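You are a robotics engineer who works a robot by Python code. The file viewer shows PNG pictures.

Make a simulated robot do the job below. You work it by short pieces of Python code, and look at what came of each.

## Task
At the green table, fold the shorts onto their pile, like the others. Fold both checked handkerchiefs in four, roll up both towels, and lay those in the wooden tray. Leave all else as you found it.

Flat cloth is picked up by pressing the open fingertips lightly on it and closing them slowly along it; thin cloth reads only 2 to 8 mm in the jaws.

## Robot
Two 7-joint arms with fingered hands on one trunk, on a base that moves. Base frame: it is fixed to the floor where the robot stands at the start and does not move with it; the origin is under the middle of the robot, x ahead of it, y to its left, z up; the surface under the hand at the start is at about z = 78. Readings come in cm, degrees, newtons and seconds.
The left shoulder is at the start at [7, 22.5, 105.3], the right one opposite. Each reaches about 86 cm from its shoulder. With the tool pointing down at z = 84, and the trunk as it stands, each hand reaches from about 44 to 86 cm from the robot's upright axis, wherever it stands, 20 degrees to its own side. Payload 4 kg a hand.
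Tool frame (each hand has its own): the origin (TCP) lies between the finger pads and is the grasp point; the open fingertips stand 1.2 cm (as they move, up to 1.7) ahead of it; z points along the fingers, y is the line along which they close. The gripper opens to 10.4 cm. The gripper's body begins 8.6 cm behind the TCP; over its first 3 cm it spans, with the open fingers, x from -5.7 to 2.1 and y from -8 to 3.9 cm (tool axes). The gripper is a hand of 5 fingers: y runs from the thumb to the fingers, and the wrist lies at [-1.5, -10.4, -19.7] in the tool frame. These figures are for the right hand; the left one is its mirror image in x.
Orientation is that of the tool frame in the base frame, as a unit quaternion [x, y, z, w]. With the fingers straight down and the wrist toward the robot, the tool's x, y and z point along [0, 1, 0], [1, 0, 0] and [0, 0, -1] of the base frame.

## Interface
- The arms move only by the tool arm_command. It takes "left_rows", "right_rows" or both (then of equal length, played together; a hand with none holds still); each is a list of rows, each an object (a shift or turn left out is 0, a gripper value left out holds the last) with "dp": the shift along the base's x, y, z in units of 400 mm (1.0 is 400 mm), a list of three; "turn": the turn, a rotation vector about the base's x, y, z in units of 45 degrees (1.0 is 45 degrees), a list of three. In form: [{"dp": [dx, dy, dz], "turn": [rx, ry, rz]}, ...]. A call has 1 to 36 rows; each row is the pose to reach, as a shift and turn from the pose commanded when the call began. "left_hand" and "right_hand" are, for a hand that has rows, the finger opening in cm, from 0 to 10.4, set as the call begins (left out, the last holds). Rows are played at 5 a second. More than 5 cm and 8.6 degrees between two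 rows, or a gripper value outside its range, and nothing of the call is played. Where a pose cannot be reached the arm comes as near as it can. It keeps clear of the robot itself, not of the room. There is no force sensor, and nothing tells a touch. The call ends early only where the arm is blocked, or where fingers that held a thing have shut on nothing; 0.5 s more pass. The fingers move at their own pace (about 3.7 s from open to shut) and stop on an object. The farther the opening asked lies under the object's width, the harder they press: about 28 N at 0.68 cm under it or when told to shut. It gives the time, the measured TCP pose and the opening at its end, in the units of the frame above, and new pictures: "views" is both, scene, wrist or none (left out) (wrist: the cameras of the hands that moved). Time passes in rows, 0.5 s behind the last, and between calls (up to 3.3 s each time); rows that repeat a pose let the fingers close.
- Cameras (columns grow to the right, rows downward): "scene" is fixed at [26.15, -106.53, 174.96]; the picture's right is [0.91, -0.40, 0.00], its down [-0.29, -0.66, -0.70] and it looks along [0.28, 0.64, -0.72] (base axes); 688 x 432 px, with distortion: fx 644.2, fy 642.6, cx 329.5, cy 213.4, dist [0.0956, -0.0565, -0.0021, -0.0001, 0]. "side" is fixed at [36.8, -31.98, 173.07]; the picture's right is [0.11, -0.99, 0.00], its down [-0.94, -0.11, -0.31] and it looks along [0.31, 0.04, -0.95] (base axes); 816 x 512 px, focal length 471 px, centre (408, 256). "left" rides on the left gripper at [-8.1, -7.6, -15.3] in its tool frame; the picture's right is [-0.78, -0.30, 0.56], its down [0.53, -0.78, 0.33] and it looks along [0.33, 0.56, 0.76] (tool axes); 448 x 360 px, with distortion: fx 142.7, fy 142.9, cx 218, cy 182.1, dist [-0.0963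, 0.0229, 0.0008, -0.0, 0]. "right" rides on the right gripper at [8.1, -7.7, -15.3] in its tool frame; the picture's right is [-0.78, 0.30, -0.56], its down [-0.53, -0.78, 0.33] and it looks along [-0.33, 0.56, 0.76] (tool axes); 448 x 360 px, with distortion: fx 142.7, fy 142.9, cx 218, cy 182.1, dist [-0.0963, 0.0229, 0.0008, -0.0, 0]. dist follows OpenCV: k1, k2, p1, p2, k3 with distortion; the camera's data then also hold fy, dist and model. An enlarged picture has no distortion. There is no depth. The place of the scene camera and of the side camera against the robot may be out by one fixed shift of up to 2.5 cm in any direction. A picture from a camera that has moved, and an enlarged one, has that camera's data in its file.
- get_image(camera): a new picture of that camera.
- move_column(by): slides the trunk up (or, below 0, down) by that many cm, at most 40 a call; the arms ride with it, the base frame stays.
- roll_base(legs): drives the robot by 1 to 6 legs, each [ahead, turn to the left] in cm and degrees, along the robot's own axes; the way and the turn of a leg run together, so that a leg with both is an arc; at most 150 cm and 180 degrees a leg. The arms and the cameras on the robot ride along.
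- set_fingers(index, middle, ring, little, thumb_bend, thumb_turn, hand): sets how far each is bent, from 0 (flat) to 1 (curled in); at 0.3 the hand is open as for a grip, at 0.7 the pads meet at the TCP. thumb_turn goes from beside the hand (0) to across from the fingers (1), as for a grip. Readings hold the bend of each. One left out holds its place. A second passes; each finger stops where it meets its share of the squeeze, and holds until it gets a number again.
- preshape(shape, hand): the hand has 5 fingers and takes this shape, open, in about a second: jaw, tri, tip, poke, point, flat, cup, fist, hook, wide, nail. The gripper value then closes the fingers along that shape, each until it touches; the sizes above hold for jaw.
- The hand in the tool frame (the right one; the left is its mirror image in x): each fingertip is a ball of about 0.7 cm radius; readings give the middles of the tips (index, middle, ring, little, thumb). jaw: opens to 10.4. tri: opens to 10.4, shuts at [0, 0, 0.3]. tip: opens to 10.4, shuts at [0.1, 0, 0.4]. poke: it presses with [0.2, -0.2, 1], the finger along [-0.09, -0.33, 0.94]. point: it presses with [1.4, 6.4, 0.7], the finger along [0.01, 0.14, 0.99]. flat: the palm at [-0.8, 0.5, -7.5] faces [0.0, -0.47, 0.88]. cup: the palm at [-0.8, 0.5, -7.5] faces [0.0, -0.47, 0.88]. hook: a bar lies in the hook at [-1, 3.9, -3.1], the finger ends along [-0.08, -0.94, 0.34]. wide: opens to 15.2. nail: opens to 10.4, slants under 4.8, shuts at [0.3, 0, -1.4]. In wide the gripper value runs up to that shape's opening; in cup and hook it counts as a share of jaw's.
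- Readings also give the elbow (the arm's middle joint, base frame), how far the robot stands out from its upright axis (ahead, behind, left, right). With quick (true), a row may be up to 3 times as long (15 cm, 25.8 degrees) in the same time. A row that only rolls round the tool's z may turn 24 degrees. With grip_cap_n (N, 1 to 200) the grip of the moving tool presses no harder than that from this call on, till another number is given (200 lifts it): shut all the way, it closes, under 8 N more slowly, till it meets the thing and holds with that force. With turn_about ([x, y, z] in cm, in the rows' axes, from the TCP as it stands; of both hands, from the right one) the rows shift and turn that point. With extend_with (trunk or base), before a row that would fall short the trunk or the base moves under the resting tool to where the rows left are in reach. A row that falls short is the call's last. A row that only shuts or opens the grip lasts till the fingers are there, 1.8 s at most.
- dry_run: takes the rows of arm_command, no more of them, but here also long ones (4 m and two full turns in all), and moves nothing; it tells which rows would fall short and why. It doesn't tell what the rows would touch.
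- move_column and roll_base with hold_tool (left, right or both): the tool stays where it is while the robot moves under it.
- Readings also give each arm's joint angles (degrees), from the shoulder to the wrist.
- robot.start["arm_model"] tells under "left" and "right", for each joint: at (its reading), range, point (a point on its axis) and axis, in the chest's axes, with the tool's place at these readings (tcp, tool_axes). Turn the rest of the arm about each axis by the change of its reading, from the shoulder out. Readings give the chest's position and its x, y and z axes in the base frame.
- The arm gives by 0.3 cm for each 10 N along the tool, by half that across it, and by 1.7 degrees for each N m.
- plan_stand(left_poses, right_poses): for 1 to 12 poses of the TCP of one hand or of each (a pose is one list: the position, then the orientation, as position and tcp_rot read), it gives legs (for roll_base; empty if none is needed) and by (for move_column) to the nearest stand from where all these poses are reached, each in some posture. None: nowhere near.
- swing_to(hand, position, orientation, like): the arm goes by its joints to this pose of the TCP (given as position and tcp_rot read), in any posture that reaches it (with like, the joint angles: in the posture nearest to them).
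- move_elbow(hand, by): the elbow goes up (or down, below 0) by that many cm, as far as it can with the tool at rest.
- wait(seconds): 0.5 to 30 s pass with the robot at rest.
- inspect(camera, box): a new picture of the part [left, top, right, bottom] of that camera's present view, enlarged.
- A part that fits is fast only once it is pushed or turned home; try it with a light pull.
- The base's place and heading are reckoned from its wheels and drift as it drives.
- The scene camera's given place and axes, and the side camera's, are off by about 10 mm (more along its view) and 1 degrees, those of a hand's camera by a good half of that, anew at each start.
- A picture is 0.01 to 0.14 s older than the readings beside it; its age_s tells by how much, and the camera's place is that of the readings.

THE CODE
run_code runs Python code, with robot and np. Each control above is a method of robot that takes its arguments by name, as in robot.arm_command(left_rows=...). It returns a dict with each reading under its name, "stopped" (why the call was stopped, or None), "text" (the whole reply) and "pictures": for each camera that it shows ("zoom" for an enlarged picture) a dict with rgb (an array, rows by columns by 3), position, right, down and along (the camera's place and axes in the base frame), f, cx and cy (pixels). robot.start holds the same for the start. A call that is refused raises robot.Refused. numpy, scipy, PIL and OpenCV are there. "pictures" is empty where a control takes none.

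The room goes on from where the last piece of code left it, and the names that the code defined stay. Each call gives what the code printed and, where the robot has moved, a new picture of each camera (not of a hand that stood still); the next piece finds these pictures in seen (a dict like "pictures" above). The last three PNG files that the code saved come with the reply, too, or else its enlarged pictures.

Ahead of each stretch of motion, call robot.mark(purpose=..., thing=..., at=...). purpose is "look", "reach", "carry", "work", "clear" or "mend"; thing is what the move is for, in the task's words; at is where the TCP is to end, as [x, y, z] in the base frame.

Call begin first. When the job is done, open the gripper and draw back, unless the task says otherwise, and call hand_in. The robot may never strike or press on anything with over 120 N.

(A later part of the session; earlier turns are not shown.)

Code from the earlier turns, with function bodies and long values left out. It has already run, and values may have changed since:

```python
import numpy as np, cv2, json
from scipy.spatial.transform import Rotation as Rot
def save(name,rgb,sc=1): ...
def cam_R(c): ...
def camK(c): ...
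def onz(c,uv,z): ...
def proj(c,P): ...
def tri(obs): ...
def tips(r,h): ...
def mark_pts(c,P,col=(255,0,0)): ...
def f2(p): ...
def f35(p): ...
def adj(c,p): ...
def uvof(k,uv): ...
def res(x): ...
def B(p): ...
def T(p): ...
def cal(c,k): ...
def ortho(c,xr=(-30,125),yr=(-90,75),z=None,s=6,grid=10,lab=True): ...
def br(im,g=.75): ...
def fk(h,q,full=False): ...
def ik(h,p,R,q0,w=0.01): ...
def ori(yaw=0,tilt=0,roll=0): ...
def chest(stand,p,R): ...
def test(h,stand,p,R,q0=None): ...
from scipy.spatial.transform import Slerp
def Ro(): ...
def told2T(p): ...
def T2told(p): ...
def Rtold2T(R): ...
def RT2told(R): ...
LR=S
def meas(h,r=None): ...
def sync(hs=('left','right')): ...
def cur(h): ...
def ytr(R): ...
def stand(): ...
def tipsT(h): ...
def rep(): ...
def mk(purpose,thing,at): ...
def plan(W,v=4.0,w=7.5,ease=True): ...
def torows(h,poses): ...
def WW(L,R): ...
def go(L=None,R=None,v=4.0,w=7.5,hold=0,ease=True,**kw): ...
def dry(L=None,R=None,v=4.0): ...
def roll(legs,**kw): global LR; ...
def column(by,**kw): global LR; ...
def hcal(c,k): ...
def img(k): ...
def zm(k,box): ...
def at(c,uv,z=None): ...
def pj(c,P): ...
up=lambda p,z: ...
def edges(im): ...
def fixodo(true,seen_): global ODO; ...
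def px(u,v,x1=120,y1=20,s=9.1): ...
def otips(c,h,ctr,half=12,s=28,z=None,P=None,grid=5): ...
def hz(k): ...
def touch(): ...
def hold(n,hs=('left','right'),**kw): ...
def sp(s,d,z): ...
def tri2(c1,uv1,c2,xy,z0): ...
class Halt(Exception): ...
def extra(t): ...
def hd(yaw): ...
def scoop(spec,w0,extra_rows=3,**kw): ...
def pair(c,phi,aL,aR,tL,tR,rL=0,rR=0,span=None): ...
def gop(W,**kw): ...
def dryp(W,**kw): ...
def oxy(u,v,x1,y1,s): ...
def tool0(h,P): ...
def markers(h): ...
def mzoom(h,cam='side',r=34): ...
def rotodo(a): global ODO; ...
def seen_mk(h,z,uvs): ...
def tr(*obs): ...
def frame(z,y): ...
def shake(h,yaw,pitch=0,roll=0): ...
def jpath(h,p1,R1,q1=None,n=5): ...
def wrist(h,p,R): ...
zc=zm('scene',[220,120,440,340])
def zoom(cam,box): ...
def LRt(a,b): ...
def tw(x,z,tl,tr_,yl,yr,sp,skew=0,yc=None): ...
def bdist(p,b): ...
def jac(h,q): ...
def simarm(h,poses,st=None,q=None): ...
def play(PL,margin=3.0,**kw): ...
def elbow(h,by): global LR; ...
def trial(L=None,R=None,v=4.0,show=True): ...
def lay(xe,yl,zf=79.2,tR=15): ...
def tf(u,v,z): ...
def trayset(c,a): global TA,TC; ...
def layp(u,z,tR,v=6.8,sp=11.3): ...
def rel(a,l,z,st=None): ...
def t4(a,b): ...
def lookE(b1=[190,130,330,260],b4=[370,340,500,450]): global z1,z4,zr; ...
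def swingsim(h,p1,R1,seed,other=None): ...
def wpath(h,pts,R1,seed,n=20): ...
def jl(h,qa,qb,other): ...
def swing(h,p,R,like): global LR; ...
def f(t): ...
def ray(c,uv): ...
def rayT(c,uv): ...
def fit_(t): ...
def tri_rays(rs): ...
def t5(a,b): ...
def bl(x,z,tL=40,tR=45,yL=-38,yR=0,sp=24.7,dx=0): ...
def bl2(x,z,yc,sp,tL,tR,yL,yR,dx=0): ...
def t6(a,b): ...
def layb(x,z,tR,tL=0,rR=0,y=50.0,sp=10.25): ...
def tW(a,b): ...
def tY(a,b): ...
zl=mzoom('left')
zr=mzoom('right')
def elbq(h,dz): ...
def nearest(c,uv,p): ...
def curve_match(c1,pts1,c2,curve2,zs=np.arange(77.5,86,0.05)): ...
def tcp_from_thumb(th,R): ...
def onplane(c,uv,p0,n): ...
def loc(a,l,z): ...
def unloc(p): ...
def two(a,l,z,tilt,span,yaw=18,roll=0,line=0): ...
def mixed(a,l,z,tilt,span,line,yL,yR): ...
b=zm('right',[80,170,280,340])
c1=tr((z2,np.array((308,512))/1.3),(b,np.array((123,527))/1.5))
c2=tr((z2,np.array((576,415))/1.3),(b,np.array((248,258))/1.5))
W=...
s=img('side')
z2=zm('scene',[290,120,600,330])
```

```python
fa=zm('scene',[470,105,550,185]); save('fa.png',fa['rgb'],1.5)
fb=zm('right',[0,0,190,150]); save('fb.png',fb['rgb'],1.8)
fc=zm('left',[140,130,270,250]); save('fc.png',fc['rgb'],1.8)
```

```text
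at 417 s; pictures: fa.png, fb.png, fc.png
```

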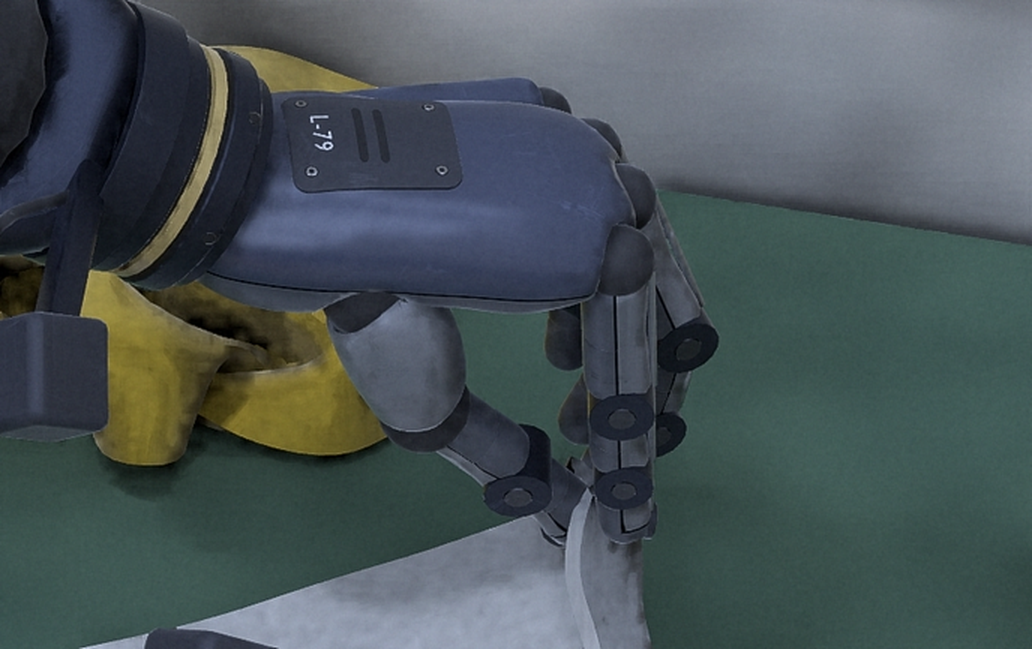

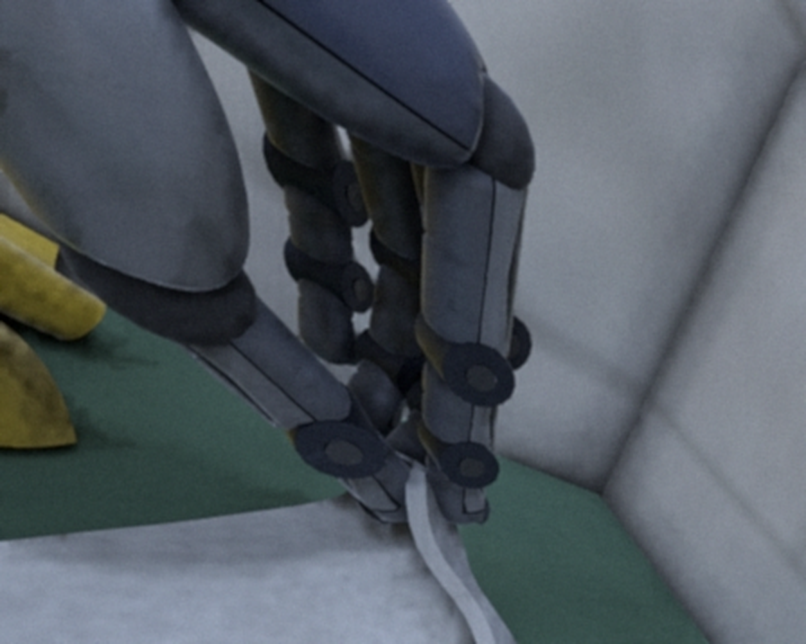

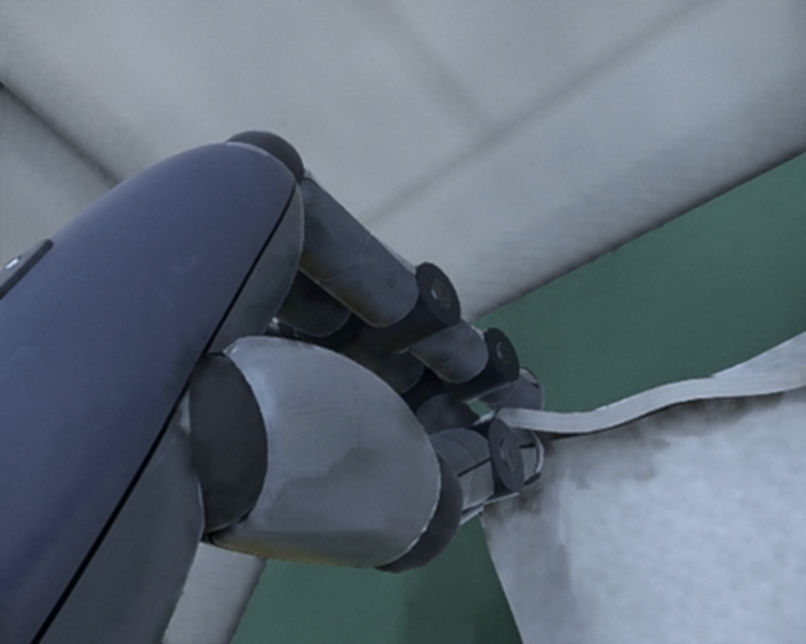

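```python
pL,RLm=meas('left')
J={'PIP':((622,418),(481,377),(441,292)),'DIP':((624,491),(473,465),(504,354)),'thIP':((517,497),(343,451),(508,452)),'MCP':((628,262),(497,135),(262,165)),'thMCP':((428,410),(165,275),(400,500))}
for k,(u1,u2,u3) in J.items():
    q=tr((fb,np.array(u2)/1.8),(fc,np.array(u3)/1.8))
    print(k,np.round(RLm.T@(q-pL),2), np.round(pj(fa,q)*1.5),u1)
print({k:v for k,v in LR.items() if k.startswith('left') and 'joint' not in k})
```

```text
[95.9  35.61 89.54] [0. 0.]
PIP [-1.47  1.54 -3.3 ] [635. 431.] (622, 418)
[96.47 35.96 87.04] [0.04 0.04]
DIP [-1.25  0.83 -0.83] [638. 502.] (624, 491)
[93.94 35.86 86.31] [0.03 0.03]
thIP [-0.82 -1.7  -1.44] [528. 509.] (517, 497)
[95.02 35.89 94.14] [0.05 0.05]
MCP [-1.01  3.16 -7.68] [639. 272.] (628, 262)
[91.21 35.97 88.56] [0.06 0.06]
thMCP [-0.14 -2.86 -4.73] [435. 419.] (428, 410)
{'left_position': [97.82, -32.15, 85.91], 'left_tcp_rot': [0.823, 0.505, 0.136, 0.222], 'left_gripper_width': 0.0, 'left_shape': 'jaw', 'left_bend': [0.7, 0.71, 0.72, 0.72, 0.7, 1.0], 'left_fingertips': [[-0.7, 0.29, 0.37], [1.17, 0.08, 0.35], [2.78, -0.11, 0.02], [4.29, 0.2, -1.15], [0.01, -1.02, 0.32]], 'left_elbow': [60.5, 0.4, 100.6]}
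at 417 s; pictures: none, as the robot has not moved
```

```python
import time as _time
from PIL import Image as _Im, ImageDraw as _ID
class Cl2:
    def __init__(s,Lb,mcc,mct,mf,N=27,Ltot=39.5,t=0.5,dt=4e-4,yld=9.):
        s.Lb=np.array(Lb,float); s.nb=nb=len(s.Lb); b_=lambda v:np.broadcast_to(np.array(v,float),nb).copy()
        s.mcc,s.mct,s.mf,s.yld=b_(mcc),b_(mct),b_(mf),b_(yld); s.N=N; s.l=Ltot/N; s.t=t; s.dt=dt
        s.x=np.tile((np.arange(N+1)*s.l+1j*t/2),(nb,1)).astype(complex); s.v=np.zeros_like(s.x)
        s.kth=(981/s.l*s.Lb**3/s.l)[:,None]; s.ks=.2/dt**2; s.kc=.06/dt**2; s.th0=np.zeros((nb,N-1))
        s.sg=np.zeros((nb,N+1)); s.ss=np.zeros((nb,N+1,N)); s.sh=None; s.capold=None; s.log=[]; s.k=0
        i,j=np.meshgrid(np.arange(N+1),np.arange(N),indexing='ij'); s.ok=(i<j-1)|(i>j+2); s.pin=None
    def step(s,caps=None,pin=None):
        x,v,N,dt,t=s.x,s.v,s.N,s.dt,s.t; F=np.full_like(x,-981j)-6*v
        e=x[:,1:]-x[:,:-1]; le=np.abs(e); u=e/le; dv=((v[:,1:]-v[:,:-1])*u.conj()).real
        fs=(s.ks*(le-s.l)+.1/dt*dv)*u; F[:,:-1]+=fs; F[:,1:]-=fs
        th=np.angle(u[:,1:]*u[:,:-1].conj()); y=s.yld[:,None]; s.th0=np.clip(s.th0,th-y,th+y)
        om=((v[:,1:]-v[:,:-1])*u.conj()).imag/le
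        M=s.kth*(th-s.th0+.01*(om[:,1:]-om[:,:-1])); Q=np.zeros_like(le); Q[:,1:]-=M; Q[:,:-1]+=M
        fb=Q/le*1j*u; F[:,1:]+=fb; F[:,:-1]-=fb
        cd=.12/dt
        pen=t/2-x.imag; fn=np.where(pen>0,np.maximum(s.kc*pen-cd*v.imag,0),0); lim=s.mct[:,None]*fn
        s.sg=np.clip(s.sg+v.real*dt*s.kc,-lim,lim); F+=1j*fn-np.clip(s.sg+cd*v.real,-lim,lim)
        if s.k%40==0:
            d=np.abs(x[:,:,None]-((x[:,1:]+x[:,:-1])/2)[:,None,:]); m=(d<s.l/2+t+.7)&s.ok; s.ss[~m]=0; s.cand=np.nonzero(m)
        b,i,j=s.cand
        if len(b):
            a=((x[b,i]-x[b,j])*u[b,j].conj()).real/le[b,j]; a=np.clip(a,0,1); d=x[b,i]-x[b,j]-a*e[b,j]; ld=np.abs(d)+1e-9; n=d/ld
            w=(v[b,i]-v[b,j]*(1-a)-v[b,j+1]*a)*n.conj(); pen=t-ld
            fn=np.where(pen>0,np.maximum(.5*s.kc*pen-.4*cd*w.real,0),0); lim=s.mcc[b]*fn
            q=np.clip(s.ss[b,i,j]+w.imag*dt*.5*s.kc,-lim,lim); s.ss[b,i,j]=q
            f=n*(fn-1j*np.clip(q+.4*cd*w.imag,-lim,lim))
            np.add.at(F,(b,i),f); np.add.at(F,(b,j),-f*(1-a)); np.add.at(F,(b,j+1),-f*a)
        s.fh=np.zeros(s.nb,complex)
        if caps is not None:
            A,Bc,r=caps; A=np.broadcast_to(A,(s.nb,len(r))); Bc=np.broadcast_to(Bc,(s.nb,len(r)))
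            if s.capold is None or s.capold[0].shape!=A.shape: s.capold=(A,Bc); s.sh=np.zeros((s.nb,3*N+1,len(r))); s.hc=None
            vA=(A-s.capold[0])/dt; vB=(Bc-s.capold[1])/dt; s.capold=(A,Bc); E=Bc-A
            if s.k%40==0 or s.hc is None:
                kk=np.arange(3*N+1); jj=np.minimum(kk//3,N-1); P=x[:,jj]+e[:,jj]*(kk/3-jj)
                g=np.clip(((P[:,:,None]-A[:,None])/E[:,None]).real,0,1); m=np.abs(P[:,:,None]-A[:,None]-g*E[:,None])<r+t/2+.7; s.sh[~m]=0; s.hc=np.nonzero(m)
            b,k,c=s.hc
            if len(b):
                j=np.minimum(k//3,N-1); a=k/3-j; P=x[b,j]+a*e[b,j]; g=np.clip(((P-A[b,c])/E[b,c]).real,0,1)
                d=P-A[b,c]-g*E[b,c]; ld=np.abs(d)+1e-9; n=d/ld; pen=r[c]+t/2-ld
                vh=vA[b,c]+(vB[b,c]-vA[b,c])*(P-A[b,c])/E[b,c]
                w=(v[b,j]*(1-a)+v[b,j+1]*a-vh)*n.conj()
                fn=np.where(pen>0,np.maximum(.3*s.kc*pen-.3*cd*w.real,0),0); lim=s.mf[b]*fn
                q=np.clip(s.sh[b,k,c]+w.imag*dt*.3*s.kc,-lim,lim); s.sh[b,k,c]=q
                f=n*(fn-1j*np.clip(q+.3*cd*w.imag,-lim,lim)); np.add.at(F,(b,j),f*(1-a)); np.add.at(F,(b,j+1),f*a); np.add.at(s.fh,b,f)
        else: s.capold=None
        if pin is not None:
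            for k,p in pin: F[:,k]+=.02/dt**2*(p-x[:,k])-.1/dt*v[:,k]
        s.v=v+F*dt; s.x=x+s.v*dt; s.k+=1; s.caps=caps
    def run(s,Tt,fn=None,snaps=1):
        n=int(Tt/s.dt); marks=set(np.linspace(0,n-1,snaps+1).round().astype(int)[1:])
        for k in range(n):
            c,p=fn((k+1)/n) if fn else (None,None); s.step(c,p)
            if k in marks: s.log.append((s.x.copy(),c))
    def turn(s,x=None):
        x=s.x if x is None else x; e=np.diff(x,axis=1); return np.degrees(np.angle(e[:,1:]/e[:,:-1]).sum(1))
    def draw(s,name,xr=(20,40),h=8,sc=9,rows=None,cols=None,follow=False):
        rows=range(s.nb) if rows is None else rows; lg=s.log if cols is None else [s.log[c] for c in cols]
        w=int((xr[1]-xr[0])*sc); hh=int(h*sc); im=_Im.new('RGB',(w*len(lg),hh*len(rows)),'white')
        for ci,(x,c) in enumerate(lg):
            for ri,b in enumerate(rows):
                tile=_Im.new('RGB',(w,hh),'white'); D=_ID.Draw(tile); x0=(x[b].real.max()-.72*(xr[1]-xr[0])) if follow else xr[0]
                P=lambda z:((z.real-x0)*sc,hh-4-z.imag*sc)
                if c is not None:
                    A=np.broadcast_to(c[0],(s.nb,len(c[2])))[b]; Bc=np.broadcast_to(c[1],(s.nb,len(c[2])))[b]
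                    for a,bb,r in zip(A,Bc,c[2]):
                        D.line([P(a),P(bb)],fill=(150,170,220),width=int(2*r*sc))
                        for z in (a,bb): q=P(z); D.ellipse([q[0]-r*sc,q[1]-r*sc,q[0]+r*sc,q[1]+r*sc],fill=(150,170,220))
                D.line([P(z) for z in x[b]],fill=(200,60,0),width=max(2,int(s.t*sc*.6))); q=P(x[b,-1]); D.ellipse([q[0]-2,q[1]-2,q[0]+2,q[1]+2],fill='black')
                D.line([(0,hh-4),(w,hh-4)],fill='gray'); D.line([(0,0),(0,hh)],fill='gray'); D.text((3,1),'%d n%.1f'%(s.turn(x)[b],x[b].real.max()),fill='black')
                im.paste(tile,(ci*w,ri*hh))
        im.save(name)
def pw(ts,vals):
    vals=[np.array(v) for v in vals]
    def f(u):
        k=min(np.searchsorted(ts,u,side='right')-1,len(ts)-2); a=(u-ts[k])/(ts[k+1]-ts[k]); return vals[k]*(1-a)+vals[k+1]*a
    return f
def init_fold(c,flap,rad=1.3):
    N=c.N; sarr=np.arange(N+1)*c.l; flap=np.broadcast_to(flap,c.nb)
    for b in range(c.nb):
        s0=sarr[-1]-flap[b]; q=sarr-s0
        c.x[b]=np.where(q<0,sarr+0j,np.where(q<np.pi*rad,s0+1j*rad-1j*rad*np.exp(1j*q/rad),s0+2j*rad-(q-np.pi*rad)))+1j*c.t/2
t0=_time.time()
c=Cl2([1.6]*4+[2.0]*4+[2.4]*4,.7,.8,1.2); init_fold(c,[6,7,8,9.5]*3); c.run(1.2,None,2)
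c.draw('sim.png',xr=(22,42),h=5,sc=12); print(_time.time()-t0)
```

```text
0.4104471206665039
at 417 s; pictures: sim.png
```

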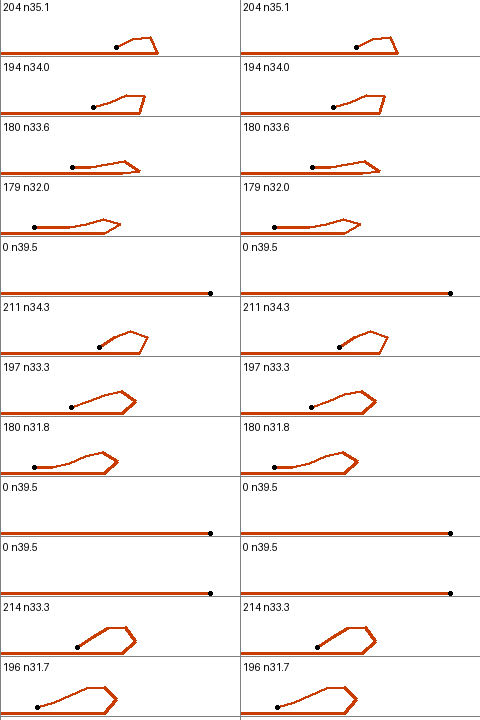

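```python
def mk_sim(flaps=(8.3,9.8),mus=(.3,.55,.8,1.1),Lb=2.2,N=32,mf=1.2):
    fl=np.repeat(flaps,len(mus)); mu=np.tile(mus,len(flaps))
    c=Cl2([Lb]*len(fl),mu,np.maximum(mu,.5),mf,N=N); init_fold(c,fl); c.run(.8,None,1); return c
def finger(tip,slope,ln=8.4): 
    tip=np.asarray(tip); return tip, tip+ln*np.exp(1j*np.radians(180-slope))
def caps1(tip,slope):
    a,b=finger(tip,slope); return (a[:,None],b[:,None],np.array([.75]))
# A: level finger
c=mk_sim(); nose=c.x.real.max(1)
f=pw([0,.2,1],[nose+5+4.5j,nose+5+3.0j,nose-7+3.3j])
c.run(4,lambda u:(caps1(f(u),0),None),6); c.draw('simA.png',xr=(18,38),h=6,sc=9)
# B: sloping finger, tip behind the nose
c=mk_sim(); nose=c.x.real.max(1)
f=pw([0,.15,.3,.6,1],[nose+4+2.5j,nose+3+.8j,nose+1.2+.8j,nose-3.5+2.5j,nose-9+3.6j])
c.run(4,lambda u:(caps1(f(u),40),None),6); c.draw('simB.png',xr=(18,38),h=6,sc=9)
```

```text
at 417 s; pictures: simA.png, simB.png
```

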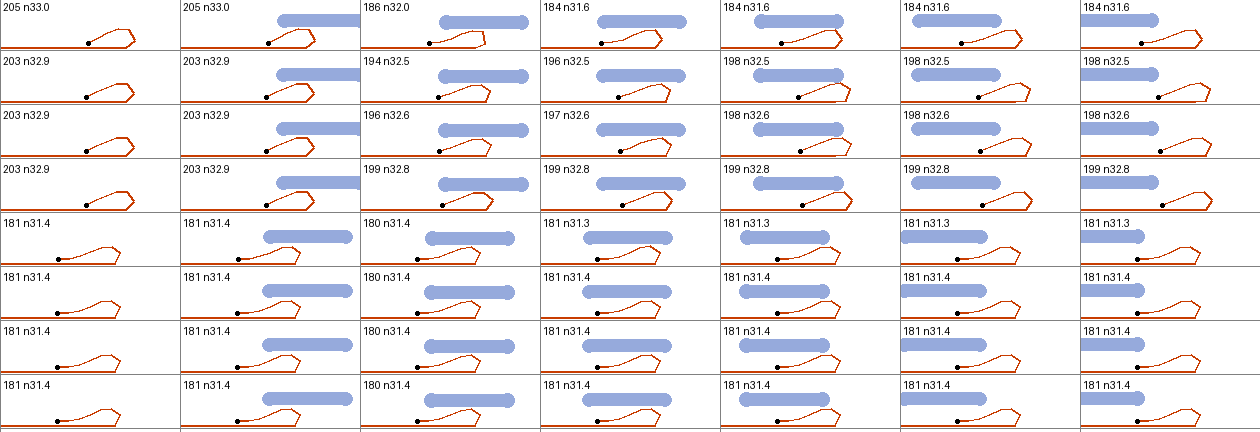

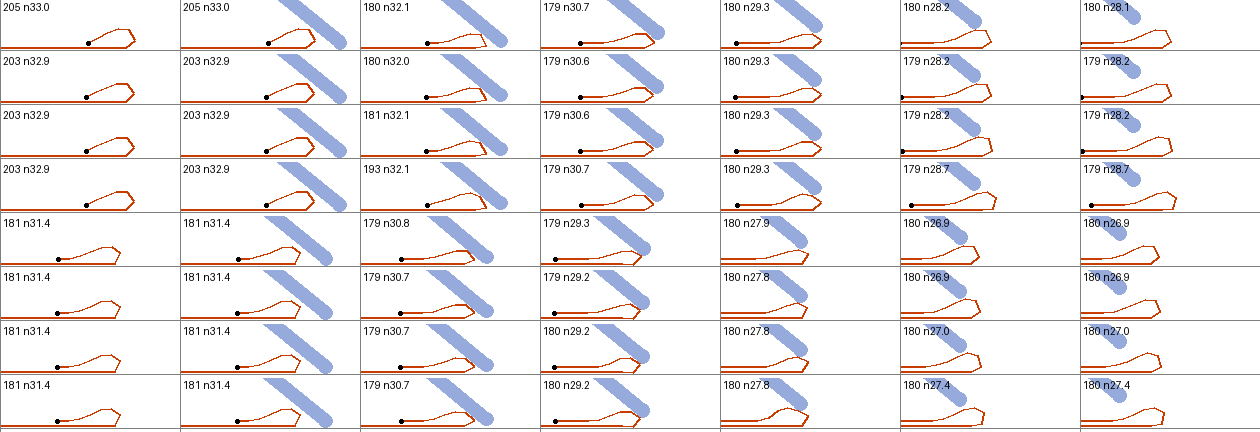

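```python
def jaw2(tcp,tilt,w,thumb=True,wt=None):
    tcp=np.atleast_1d(tcp); e=np.exp(1j*np.radians(tilt)); P=lambda y,z:tcp+(y-1j*z)*e; wt=w if wt is None else wt
    A=[P(.7+w/2,.38)]; Bc=[P(3.0,-7.6)]; r=[.73]
    if thumb:
        A+=[P(-.8-wt/2,.28),P(-1.6-.42*wt,-1.5)]; Bc+=[P(-1.6-.42*wt,-1.5),P(-2.8-.25*wt,-4.7)]; r+=[.72,.85]
    return np.stack(A,1),np.stack(Bc,1),np.array(r)
def from_tips(th,fi):
    "TCP, tilt and opening for given thumb and finger tip centres"
    d=fi-th; w=np.abs(d)-1.5; tilt=np.degrees(np.angle(d)); e=np.exp(1j*np.radians(tilt))
    return th-(-.8-w/2-.33j)*e,tilt,w
c=mk_sim(flaps=(8.3,9.3)); nose=c.x.real.max(1); edge=c.x[:,-1].real; print(nose-edge)
e0=edge
th=pw([0,.12,.4,.6,.8,1],[e0-1+4j,e0-1+1.25j,e0-.3+1.25j,e0-.5+1.25j,e0-2+1.25j,e0-4+1.25j])
fi=pw([0,.12,.4,.6,.8,1],[nose+1.5+3.5j,nose+1.5+.8j,e0+3.7+1.0j,e0+2.8+3.0j,e0+.6+4.0j,e0-1.8+4.2j])
c.run(6,lambda u:(jaw2(*from_tips(th(u),fi(u))),None),8); c.draw('simA.png',xr=(21,37),h=7,sc=9)
```

```text
[5.22 5.36 5.36 5.36 6.4  6.42 6.42 6.41]
at 417 s; pictures: simA.png
```

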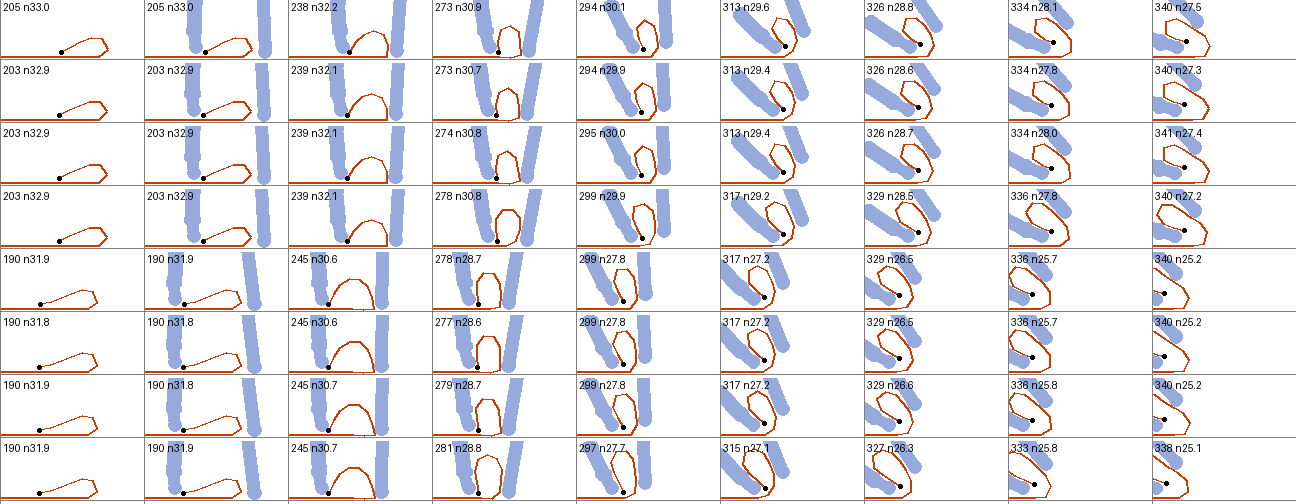

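```python
def v4(tail,lift,fwd,flap=(8.3,),mus=(.3,.55,.8,1.1),Lb=2.2,name='simA.png',tilt1=50):
    tails=np.repeat(tail,len(mus))
    c=mk_sim(flaps=tuple(flap)*len(tail),mus=mus,Lb=Lb); nose=c.x.real.max(1); e0=c.x[:,-1].real
    tht=e0+tails; fit=nose+1.2; mid=(tht+fit)/2; w0=fit-tht-1.5; o=np.ones(c.nb)
    m2=mid-.5
    ts=[0,.1,.3,.42,.6,.7,.85,1]
    P=pw(ts,[mid+5j,mid+1.9j,m2+1.75j,m2+(1.75+lift)*1j,m2-fwd*.7+(1.9+.6*lift)*1j,m2-fwd+2.2j,m2-fwd-1.8+2.9j,m2-fwd-4+5.5j])
    TL=pw(ts,[-4*o,-6*o,-6*o,5*o,tilt1*.7*o,tilt1*o,30*o,25*o]); Wd=pw(ts,[w0,w0,.8*o,.8*o,.8*o,.8*o,4.5*o,6*o])
    c.log=[]
    c.run(7,lambda u:(jaw2(P(u),TL(u),Wd(u)),None),20); c.run(1,None,1)
    c.draw(name,xr=(19,35),h=7,sc=9,cols=[1,5,7,10,13,15,17,20]); return c
c=v4((.3,1.5,2.5),2.5,4)
```

```text
at 417 s; pictures: simA.png
```

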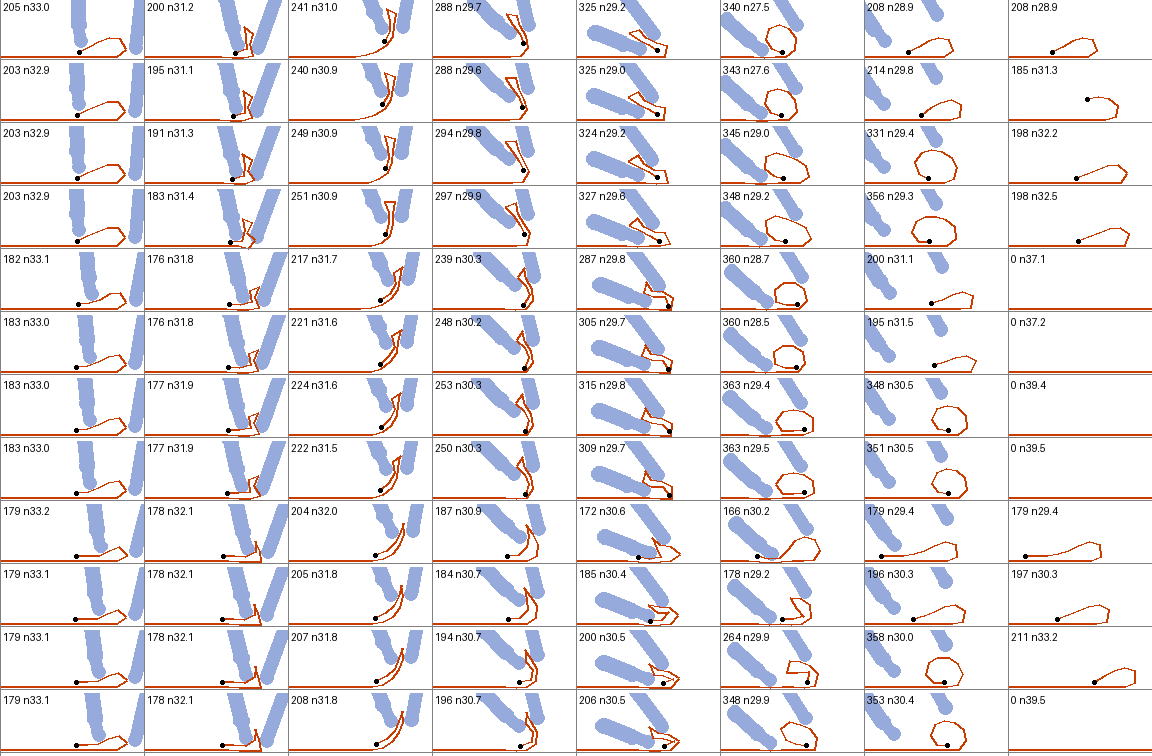

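```python
def init_spiral(c,C,turns):
    "oval spiral with inner circumference C, the given number of turns"
    for b in range(c.nb):
        r0=C[b]/2/np.pi; Tt=turns[b]*2*np.pi; ph=np.linspace(0,Tt,2000); r=r0+(c.t+.03)*(Tt-ph)/2/np.pi
        z=1j*r[0]-1j*r*np.exp(1j*ph); sl=np.r_[0,np.cumsum(np.abs(np.diff(z)))]; sarr=np.arange(c.N+1)*c.l; s0=sarr[-1]-sl[-1]; q=sarr-s0
        c.x[b]=np.where(q<0,sarr+0j,s0+np.interp(q,sl,z.real)+1j*np.interp(q,sl,z.imag))+1j*c.t/2
res=[]
for Lb in (1.7,2.2):
    Cs=np.repeat([8,10,12,14],5); Ts=np.tile([1.1,1.3,1.5,1.75,2.0],4)
    c=Cl2([Lb]*20,.7,.8,1.2,N=32); init_spiral(c,Cs,Ts); c.run(2.5,None,1)
    print(Lb); print(c.turn().reshape(4,5).round())
    c.draw('sim%d.png'%(Lb*10),xr=(0,14),h=6,sc=6,follow=True)
A=[np.array(_Im.open('sim%d.png'%k)) for k in (17,22)]
A=[np.hstack([a[i*a.shape[0]//4:(i+1)*a.shape[0]//4] for i in range(4)]) for a in A]
save('simA.png',np.hstack(A),1.8)
hz=zm('scene',[335,180,425,300]); save('hem.png',hz['rgb'],1.2)
```

```text
1.7
[[198. 190. 184. 360. 718.]
 [180. 360. 361. 555. 721.]
 [361. 360. 360. 540. 722.]
 [360. 360. 562. 539. 721.]]
2.2
[[ -0. 212. 211. 203. 199.]
 [206. 200. 198. 179. 361.]
 [194. 360. 361. 534. 720.]
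 [361. 335. 360. 553. 722.]]
at 417 s; pictures: sim22.png, simA.png, hem.png
```

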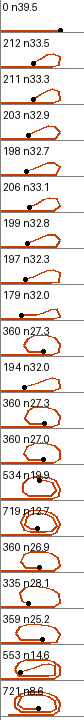

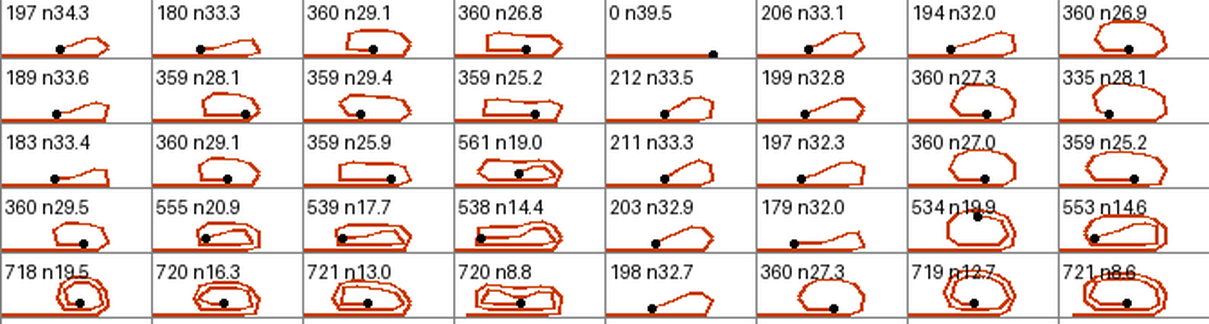

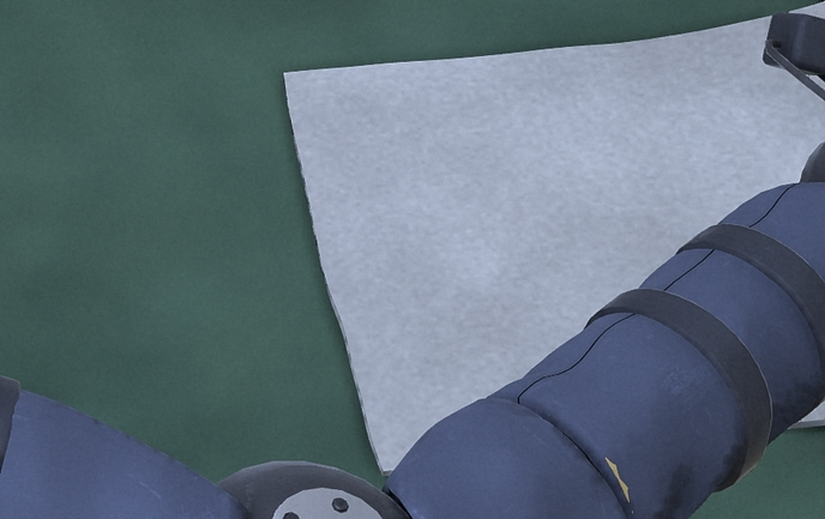

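```python
zs=zm('side',[335,95,555,305]); 
def edge_pts(c,z,seg,n=12,half=1.5):
    out=[]; p0,p1=np.array(seg[0],float),np.array(seg[1],float); d=(p1-p0)/np.linalg.norm(p1-p0); nn=np.array([-d[1],d[0]])
    from scipy.ndimage import map_coordinates
    g=c['rgb'].astype(float)[:,:,0]
    for t in np.linspace(0,1,n):
        o=np.arange(-half,half,.02); P=p0+t*(p1-p0)+o[:,None]*nn
        uv=np.array([pj(c,np.r_[q,z]) for q in P]); val=map_coordinates(g,[uv[:,1],uv[:,0]],order=1)
        val=np.convolve(val,np.ones(5)/5,'same'); k=np.argmax(np.abs(np.diff(val))[6:-6])+6; out.append(P[k])
    return np.array(out)
def fitl(P):
    c=P.mean(0); d=np.linalg.svd(P-c)[2][0]; d=d*np.sign(d@(P[-1]-P[0])); return c,np.degrees(np.arctan2(d[1],d[0])),np.abs((P-c)@[-d[1],d[0]]).max()
eL=edge_pts(zs,78.6,((64,27.9),(82,35))); eR=edge_pts(zs,78.6,((74,5.2),(91,12.5))); eN=edge_pts(zs,78.6,((63.5,26.5),(72.5,5.7)))
print(fitl(eL),fitl(eR),fitl(eN),sep='\n')
```

```text
(array([73.05, 31.34]), np.float64(21.818039269021593), np.float64(0.061141557398560836))
(array([82.55,  8.73]), np.float64(22.82708201253773), np.float64(0.12104663196442651))
(array([67.54, 15.9 ]), np.float64(-66.49136209738819), np.float64(0.19699312230837054))
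at 417 s; pictures: 827_zoom.png
```

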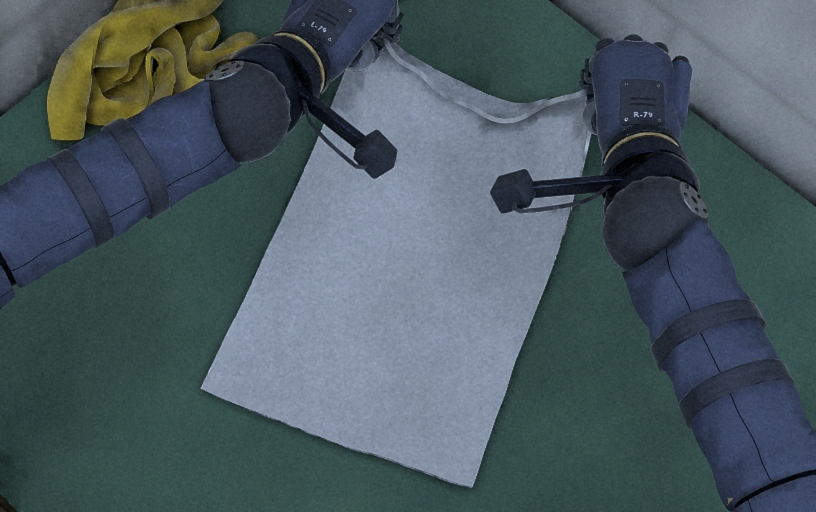

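```python
TW=[np.array([67.6,15.8]),22.7]
def tw(u,l,z): return np.r_[TW[0]+u*hd(TW[1])[:2]+l*hd(TW[1]+90)[:2],z]
def untw(p):
    d=np.array(p,float)[:2]-TW[0]; return np.array([d@hd(TW[1])[:2],d@hd(TW[1]+90)[:2],p[2]])
def both(u,z,tilt,lL,lR,yaw=14,roll=0,du=0):
    return (tw(u+du,lL,z),ori(TW[1]-yaw,tilt,roll)),(tw(u-du,lR,z),ori(TW[1]+yaw,tilt,-roll))
print(untw(cur('left')[0]),untw(cur('right')[0]))
W=[both(33.8,85.3,32,9.9,-11.1),both(31,84.0,38,10.2,-11.1),both(27.8,81.8,45,10.2,-11.1)]
trial([w[0] for w in W],[w[1] for w in W],v=1.5)
```

```text
[34.33  8.78 86.  ] [ 35.53 -10.59  86.  ]
7 rows: every row is in reach
    left [ 45.  24. -55.  76. -20. -22.  70.] [37. 39. 90.] (np.float64(-1.2), 'elbow/pile', 6)
    right [ 45.  30. -60.  82. -26. -32.  82.] [ 68. -26.  91.] (np.float64(5.2), 'wrist/green', 6)
at 417 s; pictures: scene, side
```

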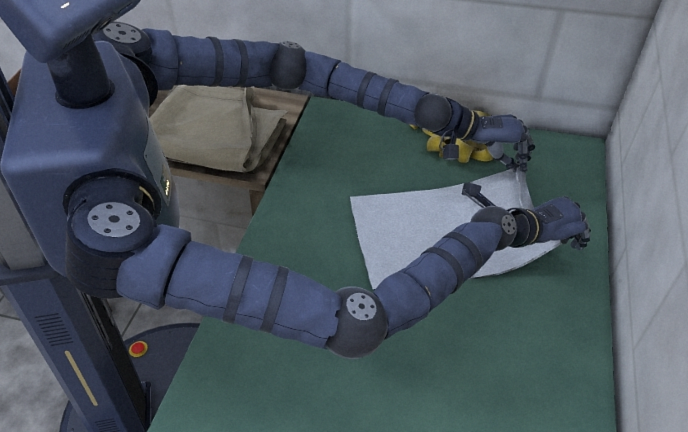

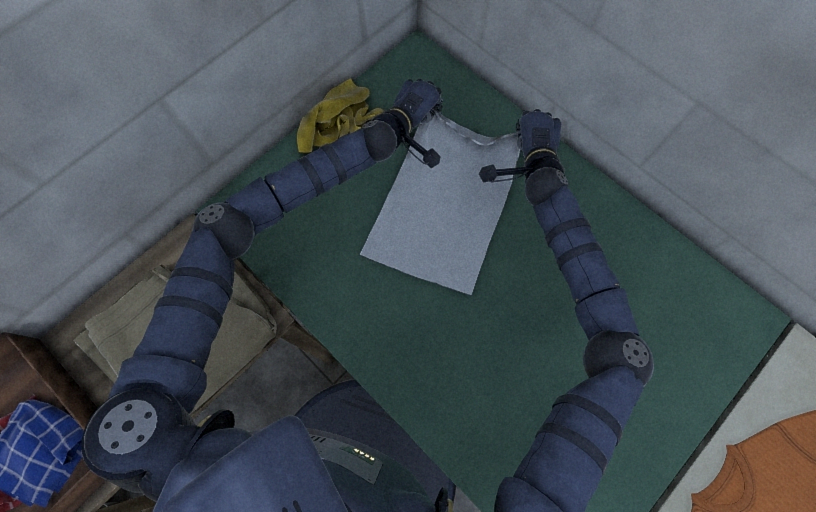

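```python
def dense(h,way,start=None):
    out=[]; p0,R0_=cur(h) if start is None else start
    for p,R in way:
        n=int(max(np.linalg.norm(p-p0)/2.5,np.degrees(Rot.from_matrix(R@R0_.T).magnitude())/6,1))+1
        sl=Slerp([0,1],Rot.from_matrix([R0_,R]))
        out+=[(p0+(p-p0)*t,sl(t).as_matrix()) for t in np.linspace(0,1,n+1)[1:]]; p0,R0_=p,R
    return out
SEQ=[both(27.8,81.8,45,10.2,-11.1),both(29.5,80,-5,7,-7),both(26,80.5,50,7,-7),both(25,74.4,28,7,-7),both(10,75.4,28,7,-7),both(-6,76.5,28,7,-7)]
def evalseq(SEQ,dz,dtr):
    for i,h in enumerate(('left','right')):
        st=stand().copy(); q=elbq(h,dz[i]) if dz[i] else np.array(LR[h+'_joint angles'],float); prev=cur(h)
        for k in range(1,5):
            st2=st.copy(); st2[3]+=dtr*k/4; q,_,_=simarm(h,[prev],st2,q)
        out=[]
        for S in SEQ:
            q,el,w=simarm(h,dense(h,[S[i]],prev),st2,q); prev=S[i]; out.append('el%s %s %.1f q4 %d q6 %d'%(el.round().astype(int),w[1],w[0],q[3],q[5]))
        print(h,dz[i],dtr); [print('     ',o) for o in out]
evalseq(SEQ,(7,5),0); evalseq(SEQ,(11,5),0)
```

```text
left 7 0
      el[40 43 98] wrist/green 5.2 q4 75 q6 -30
      el[ 53  30 108] wrist/green 7.0 q4 23 q6 -43
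      el[ 43  42 101] wrist/green 2.0 q4 76 q6 -46
      el[ 46  41 104] wrist/green 2.5 q4 72 q6 -33
      el[ 40  46 105] cam/green 3.4 q4 108 q6 -58
      el[ 37  47 101] wrist/pile 2.4 q4 134 q6 -84
right 5 0
      el[ 72 -26  96] wrist/green 5.2 q4 81 q6 -37
      el[ 73 -10 107] wrist/green 7.0 q4 38 q6 -48
      el[ 72 -23  97] wrist/green 2.0 q4 81 q6 -47
      el[ 73 -21  99] wrist/green 2.5 q4 77 q6 -41
      el[ 72 -28  98] cam/green 3.4 q4 110 q6 -65
      el[ 70 -29  94] cam/green 4.5 q4 134 q6 -90
left 11 0
      el[ 42  44 103] wrist/green 5.2 q4 75 q6 -37
      el[ 53  26 121] wrist/green 7.0 q4 49 q6 29
      el[ 49  39 109] wrist/green 2.0 q4 76 q6 -57
      el[ 50  37 110] wrist/green 2.5 q4 72 q6 -35
      el[ 47  40 113] cam/green 3.4 q4 108 q6 -62
      el[ 46  42 109] wrist/pile 2.7 q4 134 q6 -91
right 5 0
      el[ 72 -26  96] wrist/green 5.2 q4 81 q6 -37
      el[ 73 -10 107] wrist/green 7.0 q4 38 q6 -48
      el[ 72 -23  97] wrist/green 2.0 q4 81 q6 -47
      el[ 73 -21  99] wrist/green 2.5 q4 77 q6 -41
      el[ 72 -28  98] cam/green 3.4 q4 110 q6 -65
      el[ 70 -29  94] cam/green 4.5 q4 134 q6 -90
at 417 s; pictures: none, as the robot has not moved
```

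```python
mk('work','white towel',W[-1][0][0])
elbow('left',7); elbow('right',5)
gop(W,v=1.5)
rep()
def looks(tag=''):
    global zs,zc,zl,zr
    zs=zm('side',[365,95,555,265]); zc=zm('scene',[400,150,580,290])
    zl=zm('left',[170,90,400,300]); zr=zm('right',[48,90,278,300])
    save('zs.png',zs['rgb'],1.2); save('zc.png',zc['rgb'],1.4); save('zh.png',np.hstack([zl['rgb'],zr['rgb']]),1.5)
looks()
```

```text
left [89.34 35.9  81.78] ytr [ 8.9 45.   0.1] err [ 0.03 -0.04 -0.02] w 0.0 q [ 60.  30. -82.  76. -30. -30. 102.] elb [39. 43. 96.]
right [97.52 16.33 81.75] ytr [36.8 45.1  0. ] err [-0.01  0.04 -0.05] w 0.0 q [ 61.  34. -85.  82. -28. -39. 104.] elb [ 72. -26.  97.]
stand [ 26.19  -4.68  26.25 110.66] t 421.7 stopped: None
at 422 s; pictures: scene, right, left, side, zs.png, zc.png, zh.png
```

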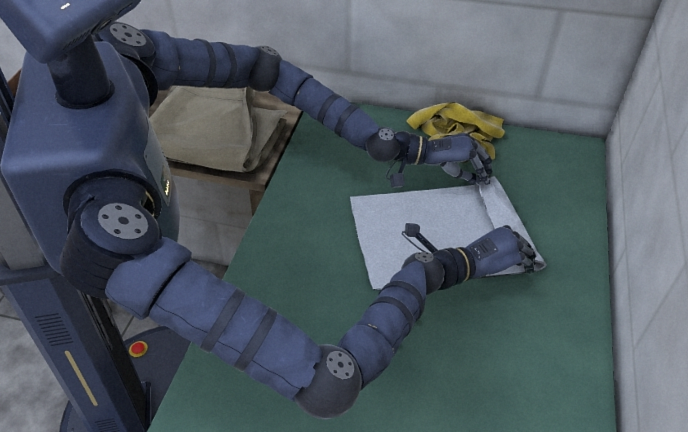

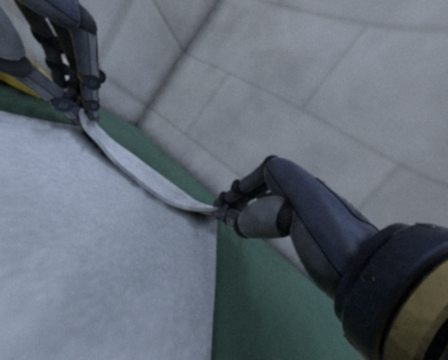

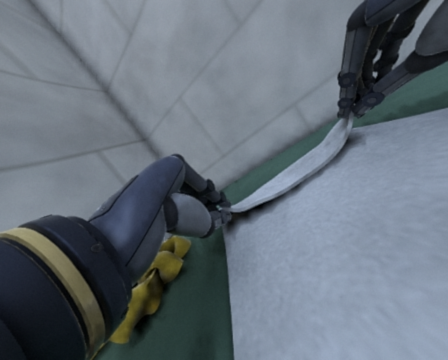

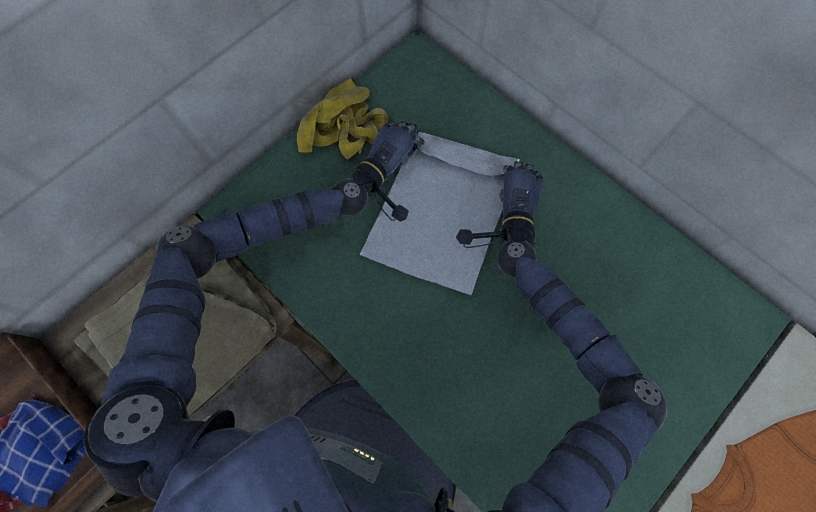

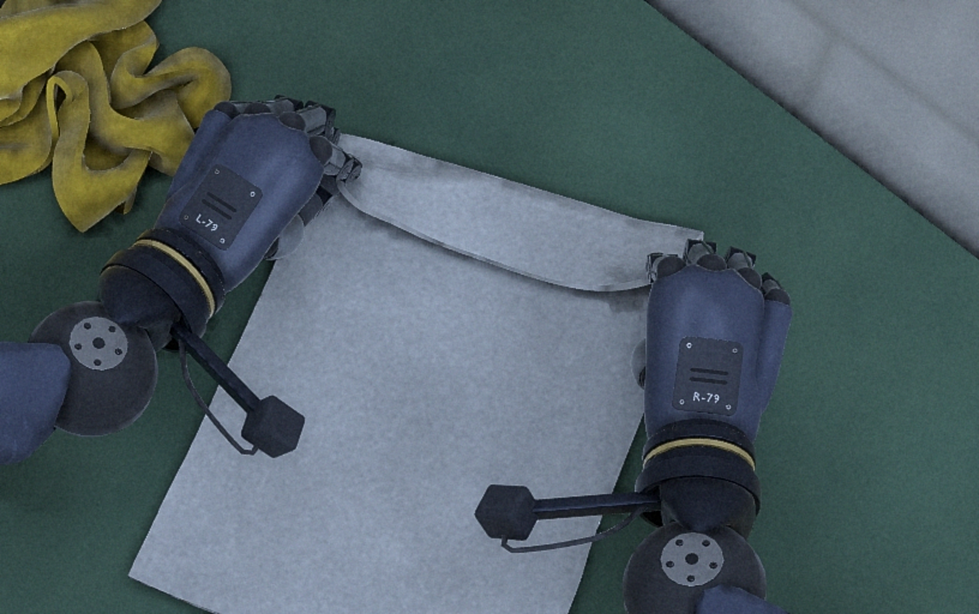

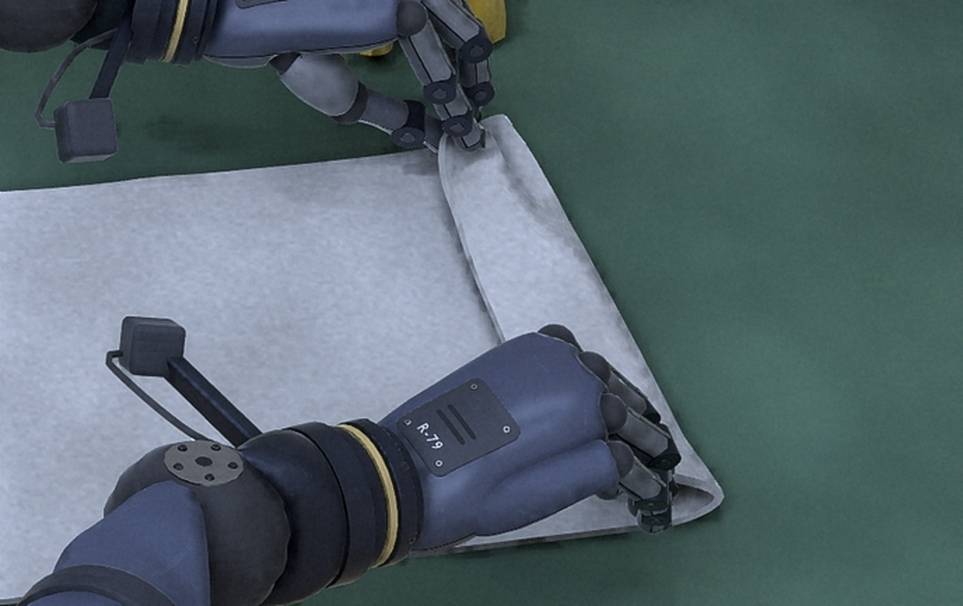

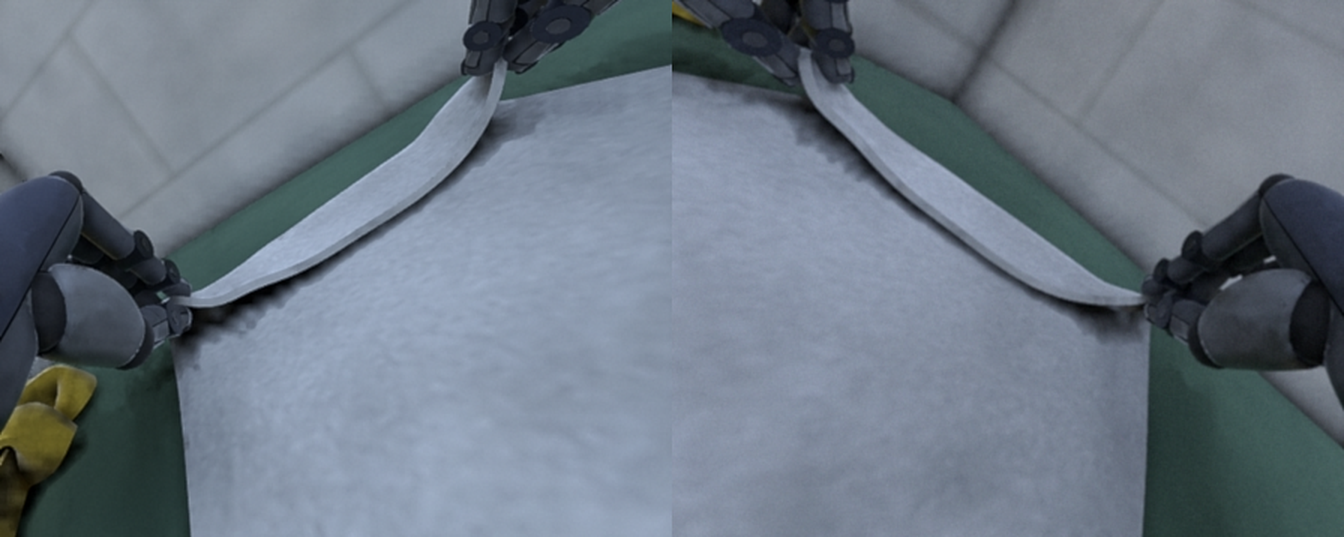

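```python
def uat(c,uv,z,sc=1):
    p=at(c,np.array(uv,float)/sc,z); return np.round(untw(np.array([p[0],p[1],z])),1)
print('nose',[uat(zs,uv,79.4,1.2) for uv in [(345,134),(430,157),(540,190),(640,220),(702,232)]])
print('edge',[uat(zs,uv,79.2,1.2) for uv in [(380,218),(440,243),(500,266),(560,286),(610,291)]])
cvn=[(x/1.4,y/1.4) for x,y in [(505,116),(540,165),(600,270),(650,370),(690,440),(720,490)]]
for q in curve_match(zs,[np.array(uv)/1.2 for uv in [(345,134),(430,157),(540,190),(640,220),(702,232)]],zc,cvn): print(np.round(untw(q),1))
cve=[(x/1.4,y/1.4) for x,y in [(441,150),(443,185),(458,235),(475,280),(498,340)]]
for q in curve_match(zs,[np.array(uv)/1.2 for uv in [(380,218),(440,243),(490,263)]],zc,cve): print(np.round(untw(q),1))
zn=zm('scene',[515,245,560,285]); save('zn.png',zn['rgb'],1)
```

```text
nose [array([32.3, 11.3, 79.4]), array([32.7,  5.7, 79.4]), array([33. , -1.6, 79.4]), array([33.3, -8.1, 79.4]), array([ 33.9, -12. ,  79.4])]
edge [array([27.5,  7.1, 79.2]), array([27.2,  3. , 79.2]), array([27.1, -1. , 79.2]), array([27.1, -5. , 79.2]), array([28. , -7.9, 79.2])]
[287.5  111.67] [93.99 39.56 77.5 ] 5.7
[358.33 130.83] [93.05 31.74 84.25] 0.1
[450.   158.33] [97.33 26.29 81.8 ] 0.1
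[533.33 183.33] [100.02  20.53  81.8 ] 0.1
[585.   193.33] [99.49 16.35 85.95] 0.6
[33.5 11.7 77.5]
[29.6  4.9 84.2]
[31.5 -1.8 81.8]
[31.7 -8.1 81.8]
[ 29.6 -11.8  85.9]
[316.67 181.67] [88.86 31.79 82.2 ] 0.1
[366.67 202.5 ] [89.86 27.81 82.8 ] 0.1
[408.33 219.17] [91.2  24.91 82.3 ] 0.2
[25.8  6.5 82.2]
[25.2  2.5 82.8]
[25.3 -0.7 82.3]
at 422 s; pictures: zn.png
```

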